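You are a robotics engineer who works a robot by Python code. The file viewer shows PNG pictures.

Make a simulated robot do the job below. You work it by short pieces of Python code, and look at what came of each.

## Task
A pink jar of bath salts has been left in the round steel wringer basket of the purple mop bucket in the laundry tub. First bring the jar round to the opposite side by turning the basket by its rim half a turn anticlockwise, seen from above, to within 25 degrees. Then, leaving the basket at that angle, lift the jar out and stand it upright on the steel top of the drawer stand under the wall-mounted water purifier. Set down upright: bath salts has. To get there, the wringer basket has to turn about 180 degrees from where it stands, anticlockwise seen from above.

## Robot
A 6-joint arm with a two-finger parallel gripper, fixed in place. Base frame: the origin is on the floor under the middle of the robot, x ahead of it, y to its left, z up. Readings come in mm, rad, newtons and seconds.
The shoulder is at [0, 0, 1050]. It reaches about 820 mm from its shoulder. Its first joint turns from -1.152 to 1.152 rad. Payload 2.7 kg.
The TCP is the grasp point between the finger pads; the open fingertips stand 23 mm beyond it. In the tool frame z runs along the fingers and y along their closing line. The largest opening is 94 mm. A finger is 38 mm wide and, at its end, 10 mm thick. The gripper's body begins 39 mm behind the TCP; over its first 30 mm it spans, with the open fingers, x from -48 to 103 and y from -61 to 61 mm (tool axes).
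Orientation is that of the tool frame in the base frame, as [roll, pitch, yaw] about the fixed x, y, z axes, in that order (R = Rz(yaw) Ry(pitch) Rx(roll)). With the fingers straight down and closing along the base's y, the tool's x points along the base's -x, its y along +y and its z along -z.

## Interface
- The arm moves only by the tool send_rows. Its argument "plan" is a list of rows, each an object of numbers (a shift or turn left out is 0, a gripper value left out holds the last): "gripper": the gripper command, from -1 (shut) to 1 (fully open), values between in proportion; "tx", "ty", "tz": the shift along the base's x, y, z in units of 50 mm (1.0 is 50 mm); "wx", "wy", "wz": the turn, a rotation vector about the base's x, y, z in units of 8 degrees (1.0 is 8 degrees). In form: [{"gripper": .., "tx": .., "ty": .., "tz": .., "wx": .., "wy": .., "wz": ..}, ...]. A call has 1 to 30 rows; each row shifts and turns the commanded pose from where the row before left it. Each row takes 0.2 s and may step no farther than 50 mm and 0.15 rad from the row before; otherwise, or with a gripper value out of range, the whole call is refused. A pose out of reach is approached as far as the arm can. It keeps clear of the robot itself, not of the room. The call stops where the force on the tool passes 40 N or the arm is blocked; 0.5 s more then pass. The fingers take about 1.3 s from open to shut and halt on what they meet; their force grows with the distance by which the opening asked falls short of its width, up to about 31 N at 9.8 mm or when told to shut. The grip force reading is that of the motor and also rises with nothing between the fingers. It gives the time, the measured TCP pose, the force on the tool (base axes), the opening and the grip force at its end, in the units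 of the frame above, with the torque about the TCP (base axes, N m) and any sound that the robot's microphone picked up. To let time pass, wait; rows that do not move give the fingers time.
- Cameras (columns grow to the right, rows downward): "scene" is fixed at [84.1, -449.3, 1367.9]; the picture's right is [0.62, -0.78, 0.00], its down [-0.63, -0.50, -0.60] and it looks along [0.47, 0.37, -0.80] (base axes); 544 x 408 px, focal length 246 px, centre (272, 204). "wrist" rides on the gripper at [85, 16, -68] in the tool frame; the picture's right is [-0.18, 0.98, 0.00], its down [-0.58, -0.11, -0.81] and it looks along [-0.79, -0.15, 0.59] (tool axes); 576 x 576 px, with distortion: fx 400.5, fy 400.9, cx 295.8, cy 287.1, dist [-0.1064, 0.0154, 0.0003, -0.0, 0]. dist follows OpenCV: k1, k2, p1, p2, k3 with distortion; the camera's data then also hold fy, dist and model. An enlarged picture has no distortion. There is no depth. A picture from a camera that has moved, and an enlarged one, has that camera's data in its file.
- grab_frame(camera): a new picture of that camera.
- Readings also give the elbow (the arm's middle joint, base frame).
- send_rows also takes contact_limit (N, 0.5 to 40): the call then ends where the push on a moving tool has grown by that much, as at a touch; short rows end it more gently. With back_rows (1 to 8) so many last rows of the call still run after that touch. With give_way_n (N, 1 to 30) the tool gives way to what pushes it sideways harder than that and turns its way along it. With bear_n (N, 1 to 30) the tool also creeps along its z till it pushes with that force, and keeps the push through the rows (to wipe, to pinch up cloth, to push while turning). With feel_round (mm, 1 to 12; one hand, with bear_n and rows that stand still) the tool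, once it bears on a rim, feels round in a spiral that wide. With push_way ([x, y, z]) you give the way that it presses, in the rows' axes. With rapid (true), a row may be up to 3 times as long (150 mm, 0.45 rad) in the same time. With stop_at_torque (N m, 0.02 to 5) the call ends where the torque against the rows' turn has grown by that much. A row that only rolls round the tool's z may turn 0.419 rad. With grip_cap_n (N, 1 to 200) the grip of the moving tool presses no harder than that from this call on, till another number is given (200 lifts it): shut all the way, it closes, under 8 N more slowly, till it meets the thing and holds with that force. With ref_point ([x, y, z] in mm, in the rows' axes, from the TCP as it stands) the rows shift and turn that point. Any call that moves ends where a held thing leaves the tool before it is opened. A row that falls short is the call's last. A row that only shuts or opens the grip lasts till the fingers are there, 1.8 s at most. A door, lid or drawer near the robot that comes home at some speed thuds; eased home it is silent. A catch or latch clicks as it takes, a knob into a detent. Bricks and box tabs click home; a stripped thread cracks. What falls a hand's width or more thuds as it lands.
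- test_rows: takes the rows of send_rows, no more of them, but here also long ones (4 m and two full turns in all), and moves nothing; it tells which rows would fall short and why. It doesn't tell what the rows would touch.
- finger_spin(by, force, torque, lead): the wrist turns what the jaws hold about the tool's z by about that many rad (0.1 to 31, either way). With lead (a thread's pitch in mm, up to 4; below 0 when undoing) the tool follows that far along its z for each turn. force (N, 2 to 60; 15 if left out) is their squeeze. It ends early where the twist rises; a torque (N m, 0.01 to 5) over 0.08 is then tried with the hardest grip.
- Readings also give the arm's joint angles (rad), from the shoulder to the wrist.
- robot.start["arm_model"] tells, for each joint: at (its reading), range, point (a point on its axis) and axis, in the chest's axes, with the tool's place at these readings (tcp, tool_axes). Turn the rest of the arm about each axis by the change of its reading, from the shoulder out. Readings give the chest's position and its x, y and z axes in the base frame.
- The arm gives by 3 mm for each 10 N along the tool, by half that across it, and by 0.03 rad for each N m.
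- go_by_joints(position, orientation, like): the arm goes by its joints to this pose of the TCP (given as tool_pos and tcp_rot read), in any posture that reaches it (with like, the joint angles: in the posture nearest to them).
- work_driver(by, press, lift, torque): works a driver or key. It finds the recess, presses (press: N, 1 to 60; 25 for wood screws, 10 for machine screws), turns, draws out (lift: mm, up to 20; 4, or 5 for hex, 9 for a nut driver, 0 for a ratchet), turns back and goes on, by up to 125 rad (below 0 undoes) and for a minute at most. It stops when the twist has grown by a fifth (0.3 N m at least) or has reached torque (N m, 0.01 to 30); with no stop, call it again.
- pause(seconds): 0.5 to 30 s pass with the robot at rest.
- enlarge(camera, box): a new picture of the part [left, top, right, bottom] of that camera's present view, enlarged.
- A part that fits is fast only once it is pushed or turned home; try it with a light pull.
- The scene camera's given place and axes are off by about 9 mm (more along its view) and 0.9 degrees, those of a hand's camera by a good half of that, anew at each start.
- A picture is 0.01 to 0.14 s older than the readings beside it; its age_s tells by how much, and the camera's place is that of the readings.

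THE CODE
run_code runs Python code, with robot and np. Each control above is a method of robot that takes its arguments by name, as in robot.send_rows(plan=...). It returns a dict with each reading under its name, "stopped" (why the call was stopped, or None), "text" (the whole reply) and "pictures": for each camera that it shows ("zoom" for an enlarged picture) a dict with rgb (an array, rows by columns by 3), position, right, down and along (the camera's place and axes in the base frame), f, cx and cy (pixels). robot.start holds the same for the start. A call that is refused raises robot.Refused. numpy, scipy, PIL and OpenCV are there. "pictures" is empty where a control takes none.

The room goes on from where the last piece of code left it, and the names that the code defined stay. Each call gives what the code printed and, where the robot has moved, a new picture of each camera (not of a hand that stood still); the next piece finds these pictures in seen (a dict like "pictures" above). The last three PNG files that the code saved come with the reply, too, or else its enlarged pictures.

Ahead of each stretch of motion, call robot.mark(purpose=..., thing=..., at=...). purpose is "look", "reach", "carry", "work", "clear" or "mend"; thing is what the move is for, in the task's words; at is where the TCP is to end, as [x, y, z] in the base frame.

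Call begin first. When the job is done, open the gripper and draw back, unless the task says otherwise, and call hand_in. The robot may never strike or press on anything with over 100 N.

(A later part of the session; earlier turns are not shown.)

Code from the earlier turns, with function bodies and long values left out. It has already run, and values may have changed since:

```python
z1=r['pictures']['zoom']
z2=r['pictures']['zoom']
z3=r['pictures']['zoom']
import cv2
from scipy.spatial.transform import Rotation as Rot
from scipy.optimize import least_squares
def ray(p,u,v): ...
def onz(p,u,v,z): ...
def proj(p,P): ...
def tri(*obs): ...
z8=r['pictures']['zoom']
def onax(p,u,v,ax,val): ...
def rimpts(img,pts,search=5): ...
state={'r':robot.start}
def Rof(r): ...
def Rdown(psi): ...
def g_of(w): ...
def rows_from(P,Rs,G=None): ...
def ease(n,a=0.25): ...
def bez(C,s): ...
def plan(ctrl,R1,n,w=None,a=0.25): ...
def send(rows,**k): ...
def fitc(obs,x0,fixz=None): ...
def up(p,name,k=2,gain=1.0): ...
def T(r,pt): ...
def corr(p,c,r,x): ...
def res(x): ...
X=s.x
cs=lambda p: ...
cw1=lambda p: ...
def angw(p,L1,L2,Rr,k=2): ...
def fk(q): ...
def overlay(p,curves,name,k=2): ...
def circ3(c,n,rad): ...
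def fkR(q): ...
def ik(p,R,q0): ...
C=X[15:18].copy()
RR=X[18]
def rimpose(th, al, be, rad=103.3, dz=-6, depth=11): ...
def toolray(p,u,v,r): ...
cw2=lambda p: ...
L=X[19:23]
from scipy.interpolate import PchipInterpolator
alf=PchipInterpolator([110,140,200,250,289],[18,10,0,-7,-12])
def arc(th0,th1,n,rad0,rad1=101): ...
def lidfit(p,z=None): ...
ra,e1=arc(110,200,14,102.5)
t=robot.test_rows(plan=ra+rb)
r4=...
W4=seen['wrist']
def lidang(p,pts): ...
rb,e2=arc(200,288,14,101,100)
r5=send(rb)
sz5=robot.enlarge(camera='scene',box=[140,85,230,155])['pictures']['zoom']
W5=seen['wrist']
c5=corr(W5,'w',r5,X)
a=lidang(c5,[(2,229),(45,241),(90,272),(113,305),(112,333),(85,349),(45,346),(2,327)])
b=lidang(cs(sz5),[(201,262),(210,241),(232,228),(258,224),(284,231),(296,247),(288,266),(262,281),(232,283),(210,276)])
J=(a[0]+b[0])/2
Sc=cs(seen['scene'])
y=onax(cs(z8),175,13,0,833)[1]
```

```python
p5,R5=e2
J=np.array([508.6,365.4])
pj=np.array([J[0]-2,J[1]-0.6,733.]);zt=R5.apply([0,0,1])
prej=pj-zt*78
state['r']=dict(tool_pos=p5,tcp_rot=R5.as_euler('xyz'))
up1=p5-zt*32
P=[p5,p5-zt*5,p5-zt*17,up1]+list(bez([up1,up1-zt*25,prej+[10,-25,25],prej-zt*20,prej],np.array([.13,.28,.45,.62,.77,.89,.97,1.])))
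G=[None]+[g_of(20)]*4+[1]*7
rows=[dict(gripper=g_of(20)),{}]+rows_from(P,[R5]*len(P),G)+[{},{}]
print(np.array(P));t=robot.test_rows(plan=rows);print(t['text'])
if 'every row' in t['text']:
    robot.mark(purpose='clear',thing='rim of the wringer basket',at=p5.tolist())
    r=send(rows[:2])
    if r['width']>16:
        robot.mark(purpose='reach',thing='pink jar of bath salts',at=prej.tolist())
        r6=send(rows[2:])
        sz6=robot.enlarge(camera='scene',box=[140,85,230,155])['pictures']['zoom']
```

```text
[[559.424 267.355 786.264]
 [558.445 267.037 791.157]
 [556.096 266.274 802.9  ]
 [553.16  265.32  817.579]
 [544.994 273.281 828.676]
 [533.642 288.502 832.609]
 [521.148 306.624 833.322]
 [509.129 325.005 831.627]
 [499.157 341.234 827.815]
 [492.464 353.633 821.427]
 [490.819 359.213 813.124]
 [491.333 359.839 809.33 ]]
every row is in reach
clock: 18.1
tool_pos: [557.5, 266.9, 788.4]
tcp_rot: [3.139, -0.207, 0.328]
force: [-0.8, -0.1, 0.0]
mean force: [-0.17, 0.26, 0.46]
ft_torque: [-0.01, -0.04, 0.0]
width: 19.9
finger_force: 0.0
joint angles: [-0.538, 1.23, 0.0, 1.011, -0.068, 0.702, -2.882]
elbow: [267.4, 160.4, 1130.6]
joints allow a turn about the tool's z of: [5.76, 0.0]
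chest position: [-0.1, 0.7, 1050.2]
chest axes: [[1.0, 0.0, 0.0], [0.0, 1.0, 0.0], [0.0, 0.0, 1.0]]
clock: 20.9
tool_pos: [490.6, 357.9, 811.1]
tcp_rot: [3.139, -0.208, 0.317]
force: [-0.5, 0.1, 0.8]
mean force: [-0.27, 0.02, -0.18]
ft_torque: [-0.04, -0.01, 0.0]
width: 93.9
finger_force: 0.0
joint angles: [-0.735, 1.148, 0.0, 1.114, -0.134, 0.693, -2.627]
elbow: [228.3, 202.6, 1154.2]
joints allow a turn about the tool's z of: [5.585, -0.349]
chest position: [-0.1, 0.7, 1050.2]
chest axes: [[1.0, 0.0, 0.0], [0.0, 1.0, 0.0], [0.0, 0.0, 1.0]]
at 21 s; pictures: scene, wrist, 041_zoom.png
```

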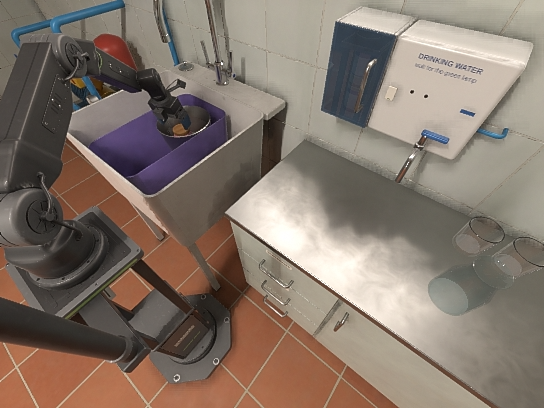

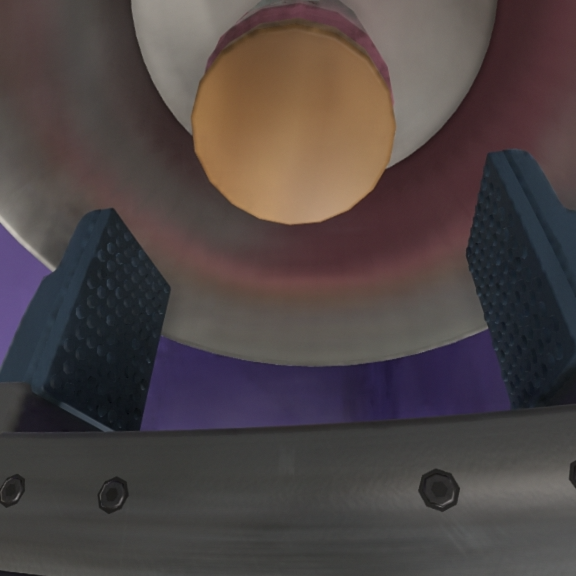

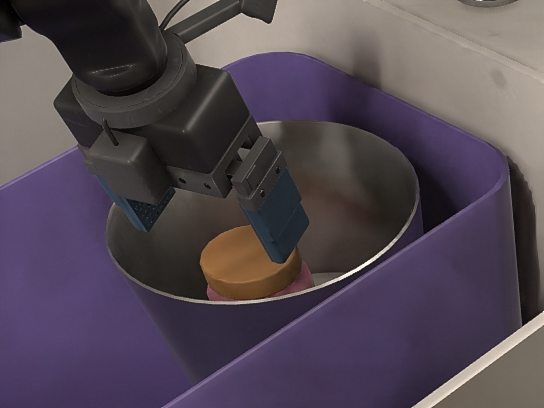

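```python
W6=seen['wrist'];c6=corr(W6,'w',r6,X)
lid6=[(193,125),(202,84),(232,47),(270,30),(300,27),(340,40),(378,76),(395,125),(383,172),(350,208),(295,224),(245,211),(207,174)]
print(lidang(c6,lid6))
for z in(750,753,756):print(fitc([(c6,lid6)],[508,365,z,33],z))
print('floor',fitc([(c6,[(132,5),(146,66),(185,130),(392,166),(445,124),(482,66),(497,5)])],[530,363,662,87],662))
rim6=[(2,226),(45,269),(170,338),(240,359),(320,366),(400,358),(480,333)]
print([np.linalg.norm(onz(c6,u,v,C[2])[:2]-C[:2]) for u,v in rim6])
Jw=lidang(c6,lid6)[0]
print('in tool',Rof(r6).inv().apply(np.r_[Jw,733]-r6['tool_pos']),Rof(r6).inv().apply(np.r_[J,733]-r6['tool_pos']))
```

```text
(array([510.415, 367.363]), np.float64(168.28237841280722), np.float64(20.69187511495925), np.float64(0.7584544793213013))
(array([508.738, 367.405, 750.   ,  33.334]), np.float64(0.13761131894465442))
(array([509.922, 367.399, 753.   ,  32.566]), np.float64(0.1344419092474891))
(array([511.106, 367.393, 756.   ,  31.798]), np.float64(0.13127249955032577))
floor (array([532.254, 366.149, 662.   ,  86.731]), np.float64(0.24603984898361475))
[np.float64(105.77118906037268), np.float64(106.17867157877014), np.float64(102.3200244512224), np.float64(102.0256911409404), np.float64(101.03071496813784), np.float64(100.87971027940473), np.float64(100.69158492188605)]
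in tool [ 5.18  -3.024 80.906] [ 2.894 -1.724 80.427]
at 21 s; pictures: none, as the robot has not moved
```

```python
pj=np.array([507.8,366.0,733.5])
state['r']=dict(tool_pos=r6['tool_pos'],tcp_rot=R5.as_euler('xyz'))
robot.mark(purpose='reach',thing='pink jar of bath salts',at=pj.tolist())
r=send(plan([pj+[-6,-1.5,35],pj],R5,9,a=0.35))
if not r['stopped'] and np.linalg.norm(r['force'])<4:
    r7=send([dict(gripper=-1),{},{}],grip_cap_n=25)
sz7=robot.enlarge(camera='scene',box=[140,85,230,155])['pictures']['zoom']
```

```text
clock: 23.0
tool_pos: [508.2, 368.2, 732.0]
tcp_rot: [3.139, -0.206, 0.317]
force: [0.3, 1.1, -0.1]
ft_torque: [0.0, 0.0, -0.01]
width: 93.9
finger_force: 0.0
joint angles: [-0.726, 1.412, 0.0, 0.834, -0.129, 0.71, -2.642]
elbow: [235.8, 212.3, 1070.8]
joints allow a turn about the tool's z of: [5.585, -0.349]
chest position: [-0.1, 0.7, 1050.2]
chest axes: [[1.0, 0.0, 0.0], [0.0, 1.0, 0.0], [0.0, 0.0, 1.0]]
clock: 24.8
tool_pos: [508.1, 368.0, 732.3]
tcp_rot: [3.138, -0.206, 0.317]
force: [0.8, 0.1, -0.1]
mean force: [0.07, 0.03, 0.11]
ft_torque: [0.03, 0.0, 0.02]
width: 70.3
finger_force: 22.9
joint angles: [-0.726, 1.41, 0.0, 0.836, -0.131, 0.709, -2.641]
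elbow: [235.8, 212.3, 1070.8]
joints allow a turn about the tool's z of: [5.585, -0.349]
chest position: [-0.1, 0.7, 1050.2]
chest axes: [[1.0, 0.0, 0.0], [0.0, 1.0, 0.0], [0.0, 0.0, 1.0]]
at 25 s; pictures: scene, wrist, 045_zoom.png
```

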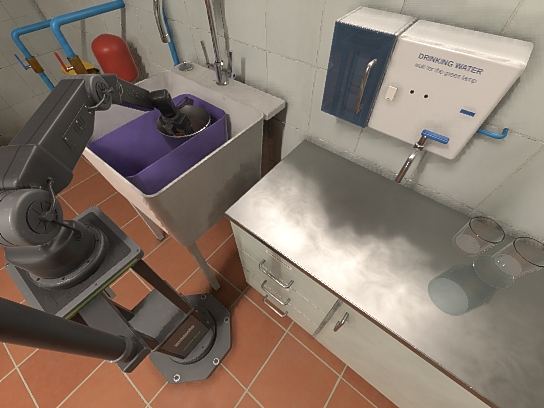

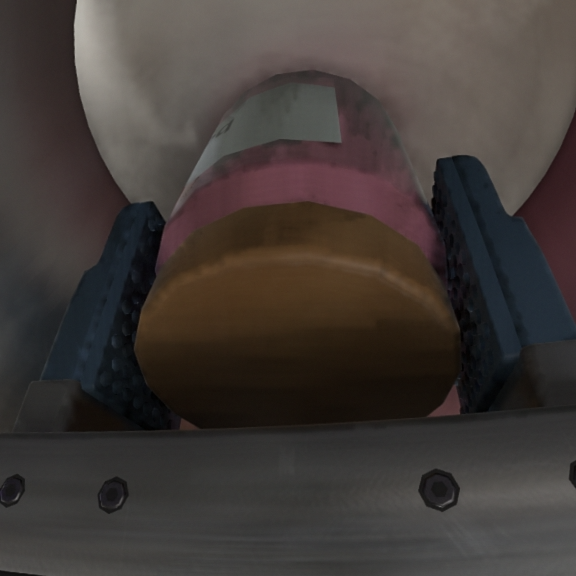

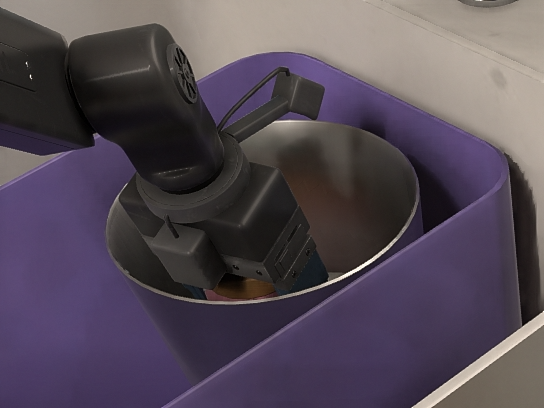

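```python
from scipy.interpolate import CubicSpline
W7=seen['wrist']
p7=np.array(r7['tool_pos']);R7=Rof(r7)
way=np.array([p7,p7+[-1,0,30],[504,367,805],[492,360,872],[468,315,930],[458,215,963],[480,60,970],[518,-120,935],[545,-230,850],[550,-250,778]])
u=np.r_[0,np.cumsum(np.linalg.norm(np.diff(way,axis=0),axis=1))];spl=CubicSpline(u,way)
P=spl(ease(30,0.25)*u[-1])
azm=np.degrees(np.arctan2(P[:,1],P[:,0]));k=np.clip((azm[0]-azm)/(azm[0]-azm[-1]),0,1)
Rs=[Rot.from_euler('z',-62*x,degrees=True)*R7 for x in k]
q=np.array(r7['joint angles'])
spts=np.array([[a,b,z] for a,b,z0 in((542,330,1065),(560,358,1054),(578,385,1043),(530,310,1072)) for z in np.arange(z0,1250,10)])
for p,R in zip(P,Rs):
    q,e=ik(p,R,q);F,A=fk(q)
    arm=np.vstack([np.linspace(F[4],F[5]+A[5]*49,15),np.linspace(F[5]+A[5]*49,F[5],4),np.linspace(F[5],F[7],10),p+R.apply([90,16,-85])])
    print(p.round(),q.round(2),round(np.min(np.linalg.norm(arm[:,None]-spts[None],axis=2))))
rows=rows_from(P,Rs);print(robot.test_rows(plan=rows)['text'],np.linalg.norm(np.diff(P,axis=0),axis=1).max())
print('purifier tap',[onax(cs(z8),246,368,0,x) for x in(600,650,690)])
```

```text
[508. 368. 732.] [-0.73  1.41  0.    0.83 -0.13  0.71 -2.64] 176
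[508. 368. 735.] [-0.73  1.4   0.    0.84 -0.13  0.72 -2.64] 173
[508. 368. 743.] [-0.73  1.38  0.    0.86 -0.13  0.72 -2.64] 167
[507. 368. 756.] [-0.73  1.35  0.    0.89 -0.13  0.72 -2.64] 156
[506. 368. 774.] [-0.73  1.3   0.    0.93 -0.13  0.73 -2.64] 141
[505. 367. 798.] [-0.73  1.23  0.    0.97 -0.13  0.75 -2.64] 124
[501. 367. 827.] [-0.73  1.16  0.    1.02 -0.12  0.77 -2.64] 105
[495. 363. 860.] [-0.74  1.07  0.    1.09 -0.12  0.8  -2.65] 83
[484. 349. 895.] [-0.73  0.95  0.    1.21 -0.12  0.8  -2.65] 58
[471. 324. 923.] [-0.71  0.83  0.    1.35 -0.12  0.78 -2.64] 40
[462. 291. 943.] [-0.68  0.72  0.    1.48 -0.13  0.76 -2.63] 32
[458. 254. 956.] [-0.63  0.64  0.    1.59 -0.13  0.74 -2.62] 60
[458. 215. 963.] [-0.56  0.58  0.    1.67 -0.14  0.72 -2.6 ] 103
[461. 175. 968.] [-0.49  0.53  0.    1.72 -0.14  0.71 -2.59] 147
[466. 136. 970.] [-0.42  0.51  0.    1.75 -0.14  0.7  -2.59] 178
[473.  98. 971.] [-0.34  0.5   0.    1.76 -0.15  0.7  -2.58] 198
[480.  59. 970.] [-0.26  0.51  0.    1.76 -0.15  0.7  -2.58] 222
[488.  21. 967.] [-0.17  0.52  0.    1.74 -0.15  0.7  -2.58] 248
[496. -18. 963.] [-0.09  0.55  0.    1.71 -0.15  0.7  -2.58] 277
[504. -56. 956.] [-0.02  0.59  0.    1.67 -0.14  0.7  -2.58] 308
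[512. -93. 945.] [ 0.06  0.64  0.    1.61 -0.14  0.71 -2.58] 340
[ 520. -130.  931.] [ 0.12  0.71  0.    1.54 -0.14  0.71 -2.59] 373
[ 529. -165.  912.] [ 0.19  0.79  0.    1.46 -0.14  0.71 -2.59] 403
[ 536. -196.  889.] [ 0.24  0.88  0.    1.37 -0.14  0.71 -2.59] 426
[ 542. -219.  865.] [ 0.27  0.97  0.    1.29 -0.14  0.71 -2.6 ] 442
[ 546. -235.  842.] [ 0.3   1.04  0.    1.22 -0.14  0.7  -2.59] 452
[ 548. -244.  821.] [ 0.31  1.1   0.    1.17 -0.14  0.69 -2.59] 457
[ 550. -248.  803.] [ 0.32  1.15  0.    1.14 -0.15  0.67 -2.59] 460
[ 550. -250.  789.] [ 0.32  1.18  0.    1.12 -0.15  0.66 -2.59] 461
[ 550. -250.  781.] [ 0.32  1.2   0.    1.11 -0.15  0.65 -2.59] 461
[ 550. -250.  778.] [ 0.32  1.21  0.    1.1  -0.15  0.65 -2.58] 461
every row is in reach 40.764584042995615
purifier tap [array([ 600.   , -433.622,  905.997]), array([ 650.   , -432.383,  861.539]), array([ 690.   , -431.391,  825.973])]
at 25 s; pictures: scene, wrist
```

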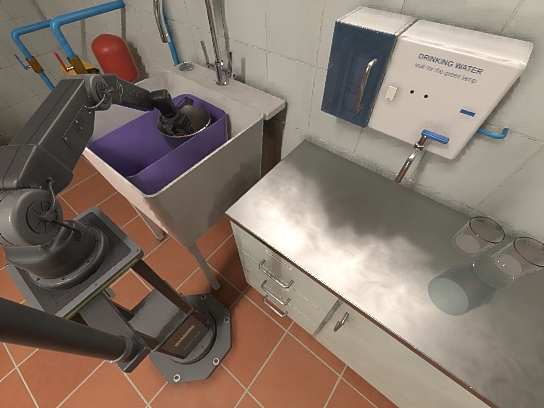

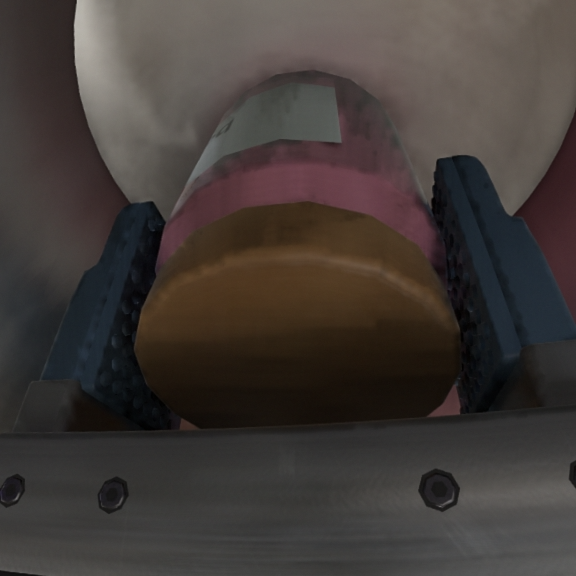

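```python
way=np.array([p7,p7+[-1,0,30],[505,367,810],[488,360,870],[440,320,902],[420,230,934],[446,70,968],[505,-115,938],[543,-230,852],[550,-250,780]])
u=np.r_[0,np.cumsum(np.linalg.norm(np.diff(way,axis=0),axis=1))];spl=CubicSpline(u,way)
P=spl(ease(30,0.25)*u[-1])
azm=np.degrees(np.arctan2(P[:,1],P[:,0]));k=np.clip((azm[0]-azm)/(azm[0]-azm[-1]),0,1)
Rs=[Rot.from_euler('z',-62*x,degrees=True)*R7 for x in k]
q=np.array(r7['joint angles']);ds=[]
for p,R in zip(P,Rs):
    q,e=ik(p,R,q);F,A=fk(q)
    arm=np.vstack([np.linspace(F[4],F[5]+A[5]*49,15),np.linspace(F[5]+A[5]*49,F[5],4),np.linspace(F[5],F[7],10),p+R.apply([90,16,-85])])
    ds.append(np.min(np.linalg.norm(arm[:,None]-spts[None],axis=2)))
print(np.c_[P,ds].round()[4:20])
rows=rows_from(P,Rs);t=robot.test_rows(plan=rows)['text'];print(t)
if min(ds)>70 and 'every row' in t:
    robot.mark(purpose='carry',thing='pink jar of bath salts',at=[550,-250,759])
    r8=send(rows)
    sz8=robot.enlarge(camera='scene',box=[255,115,395,225])['pictures']['zoom']
```

```text
[[507. 368. 775. 141.]
 [506. 367. 798. 123.]
 [503. 367. 829. 103.]
 [493. 363. 862.  82.]
 [469. 348. 887.  68.]
 [441. 321. 901.  68.]
 [425. 288. 915.  67.]
 [420. 250. 928.  83.]
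 [421. 211. 940. 115.]
 [425. 172. 951. 154.]
 [431. 134. 959. 196.]
 [440.  95. 966. 223.]
 [449.  58. 969. 240.]
 [460.  20. 968. 261.]
 [472. -18. 965. 285.]
 [485. -55. 957. 312.]]
every row is in reach
at 25 s; pictures: scene, wrist
```

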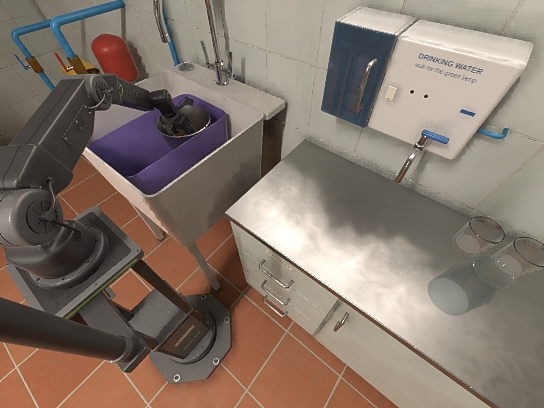

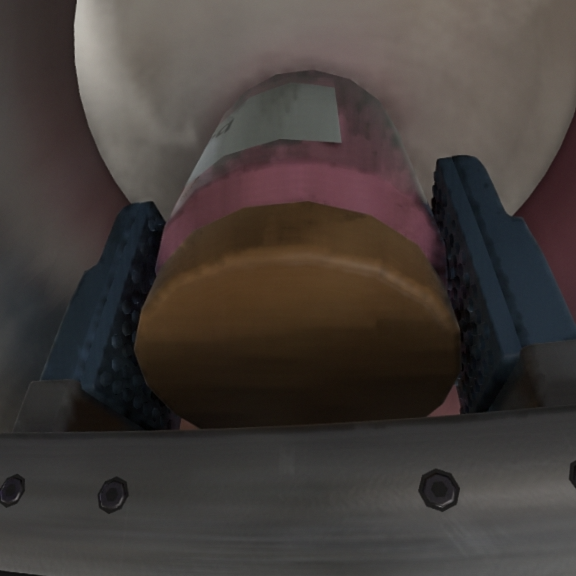

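```python
robot.mark(purpose='carry',thing='pink jar of bath salts',at=[550,-250,759])
r8=send(rows)
sz8=robot.enlarge(camera='scene',box=[255,115,395,225])['pictures']['zoom']
```

```text
clock: 31.4
tool_pos: [552.1, -251.4, 794.6]
tcp_rot: [3.14, -0.216, -0.761]
force: [-6.6, 2.7, 23.7]
ft_torque: [0.08, 0.24, -0.04]
width: 70.3
finger_force: 23.0
joint angles: [0.321, 1.176, 0.0, 1.115, -0.152, 0.663, -2.59]
elbow: [291.1, -98.9, 1148.1]
joints allow a turn about the tool's z of: [5.585, -0.349]
chest position: [-0.5, 0.9, 1050.2]
chest axes: [[1.0, 0.0, 0.0004], [0.0, 1.0, -0.0002], [-0.0004, 0.0002, 1.0]]
at 31 s; pictures: scene, wrist, 052_zoom.png
```

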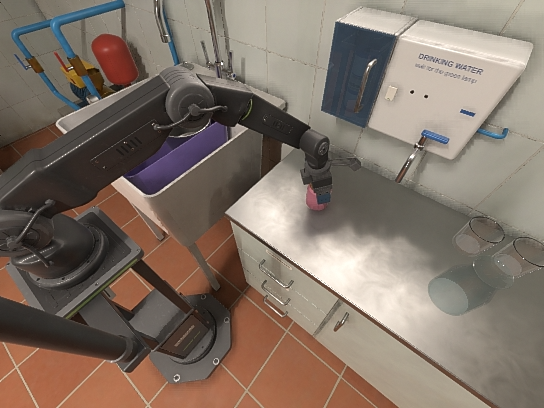

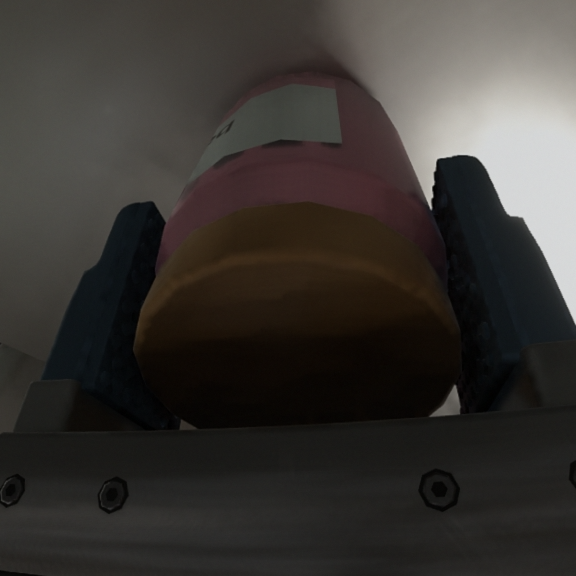

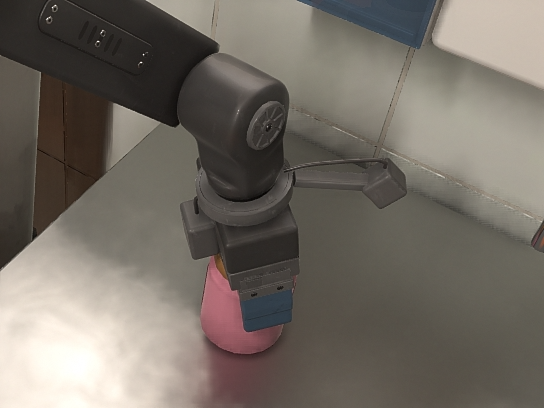

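```python
print(r8['stopped'])
robot.mark(purpose='carry',thing='pink jar of bath salts',at=[552,-251,795])
r9=send([dict(tz=0.1),dict(tz=0.08),{},{}])
```

```text
None
clock: 32.2
tool_pos: [552.1, -251.4, 794.6]
tcp_rot: [3.14, -0.216, -0.761]
force: [0.7, 0.1, 6.9]
mean force: [-0.29, 0.72, 6.82]
ft_torque: [-0.02, 0.04, 0.02]
width: 70.3
finger_force: 22.9
joint angles: [0.321, 1.175, 0.0, 1.117, -0.152, 0.66, -2.59]
elbow: [293.7, -97.5, 1148.5]
joints allow a turn about the tool's z of: [5.585, -0.349]
chest position: [-0.2, 0.7, 1050.2]
chest axes: [[1.0, 0.0, 0.0001], [0.0, 1.0, -0.0001], [-0.0001, 0.0001, 1.0]]
at 32 s; pictures: scene, wrist
```

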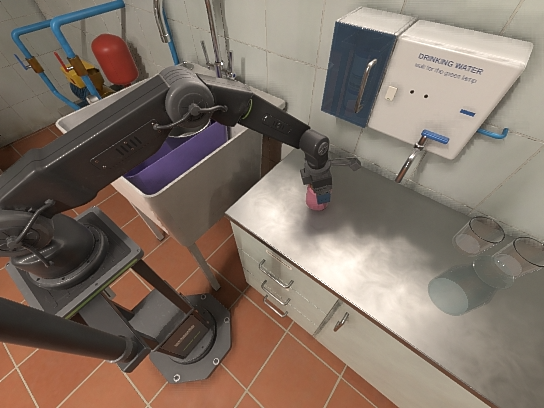

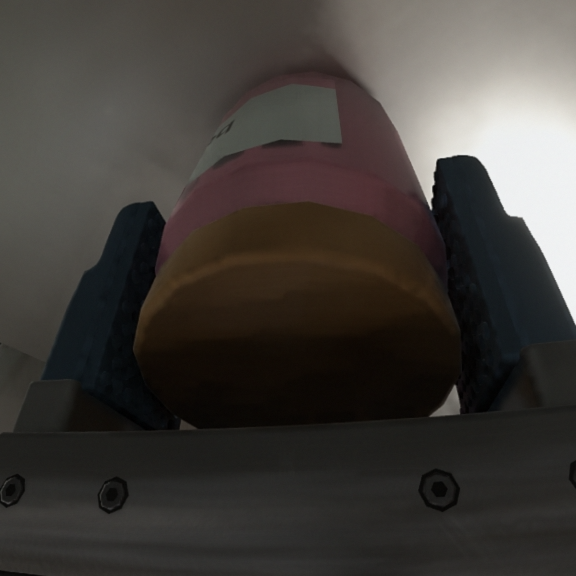

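```python
robot.mark(purpose='clear',thing='pink jar of bath salts',at=[455,-200,905])
r=send([dict(gripper=1,tz=0.05),dict(gripper=1),{}])
if r['width']>90:
    p=np.array(r['tool_pos']);R=Rof(r)
    r10=send(plan([p-R.apply([0,0,75]),p-R.apply([0,0,100]),[455,-200,905]],R,10,a=0.3))
    e1z=robot.enlarge(camera='scene',box=[255,135,395,245])['pictures']['zoom']
    e2z=robot.enlarge(camera='scene',box=[40,40,300,240])['pictures']['zoom']
```

```text
clock: 33.0
tool_pos: [550.5, -251.2, 791.9]
tcp_rot: [3.141, -0.206, -0.77]
force: [0.6, -0.6, 0.1]
mean force: [0.32, 0.01, 0.55]
ft_torque: [-0.01, -0.03, -0.01]
width: 94.1
finger_force: 0.0
joint angles: [0.321, 1.178, 0.0, 1.119, -0.147, 0.663, -2.585]
elbow: [290.7, -98.5, 1145.9]
joints allow a turn about the tool's z of: [5.585, -0.349]
chest position: [-0.1, 0.7, 1050.2]
chest axes: [[1.0, 0.0, 0.0], [0.0, 1.0, 0.0], [0.0, 0.0, 1.0]]
clock: 35.2
tool_pos: [454.2, -197.5, 904.0]
tcp_rot: [3.141, -0.206, -0.77]
force: [0.1, -0.3, 0.2]
ft_torque: [0.01, 0.0, 0.0]
width: 94.1
finger_force: 0.0
joint angles: [0.279, 0.66, 0.0, 1.751, -0.187, 0.555, -2.503]
elbow: [213.0, -61.7, 1287.1]
joints allow a turn about the tool's z of: [5.411, -0.524]
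chest position: [-0.1, 0.7, 1050.2]
chest axes: [[1.0, 0.0, 0.0], [0.0, 1.0, 0.0], [0.0, 0.0, 1.0]]
at 35 s; pictures: scene, wrist, 058_zoom.png, 059_zoom.png
```

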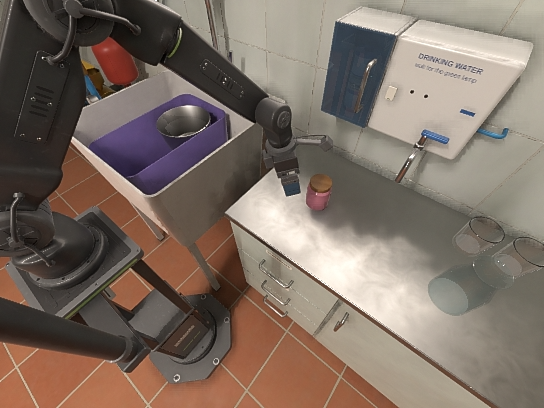

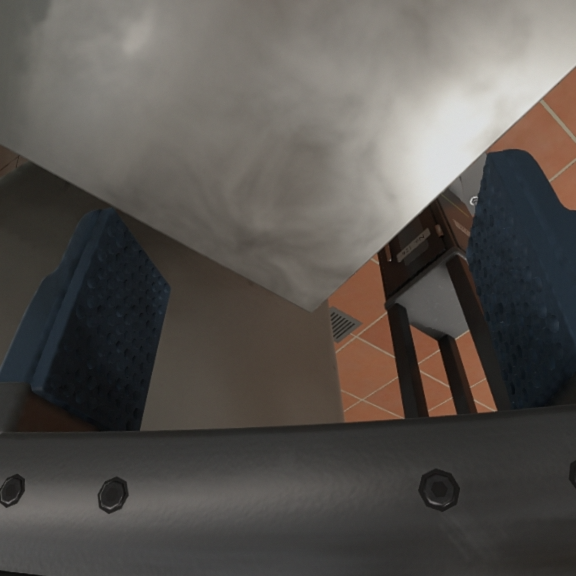

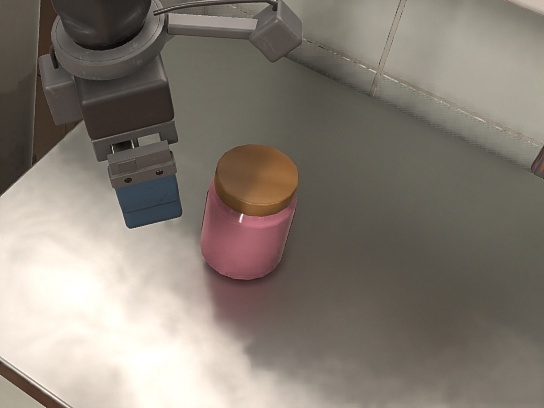

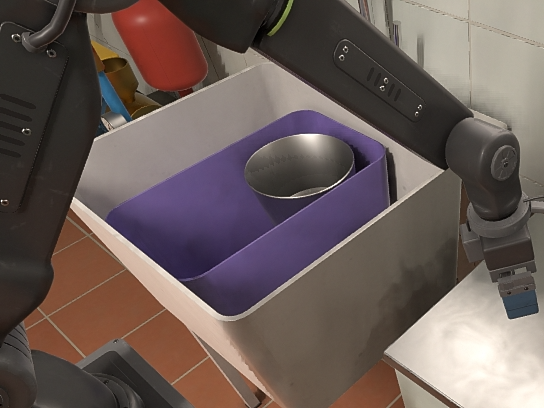

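Request:
hand_in()

```text
Handed in.
```

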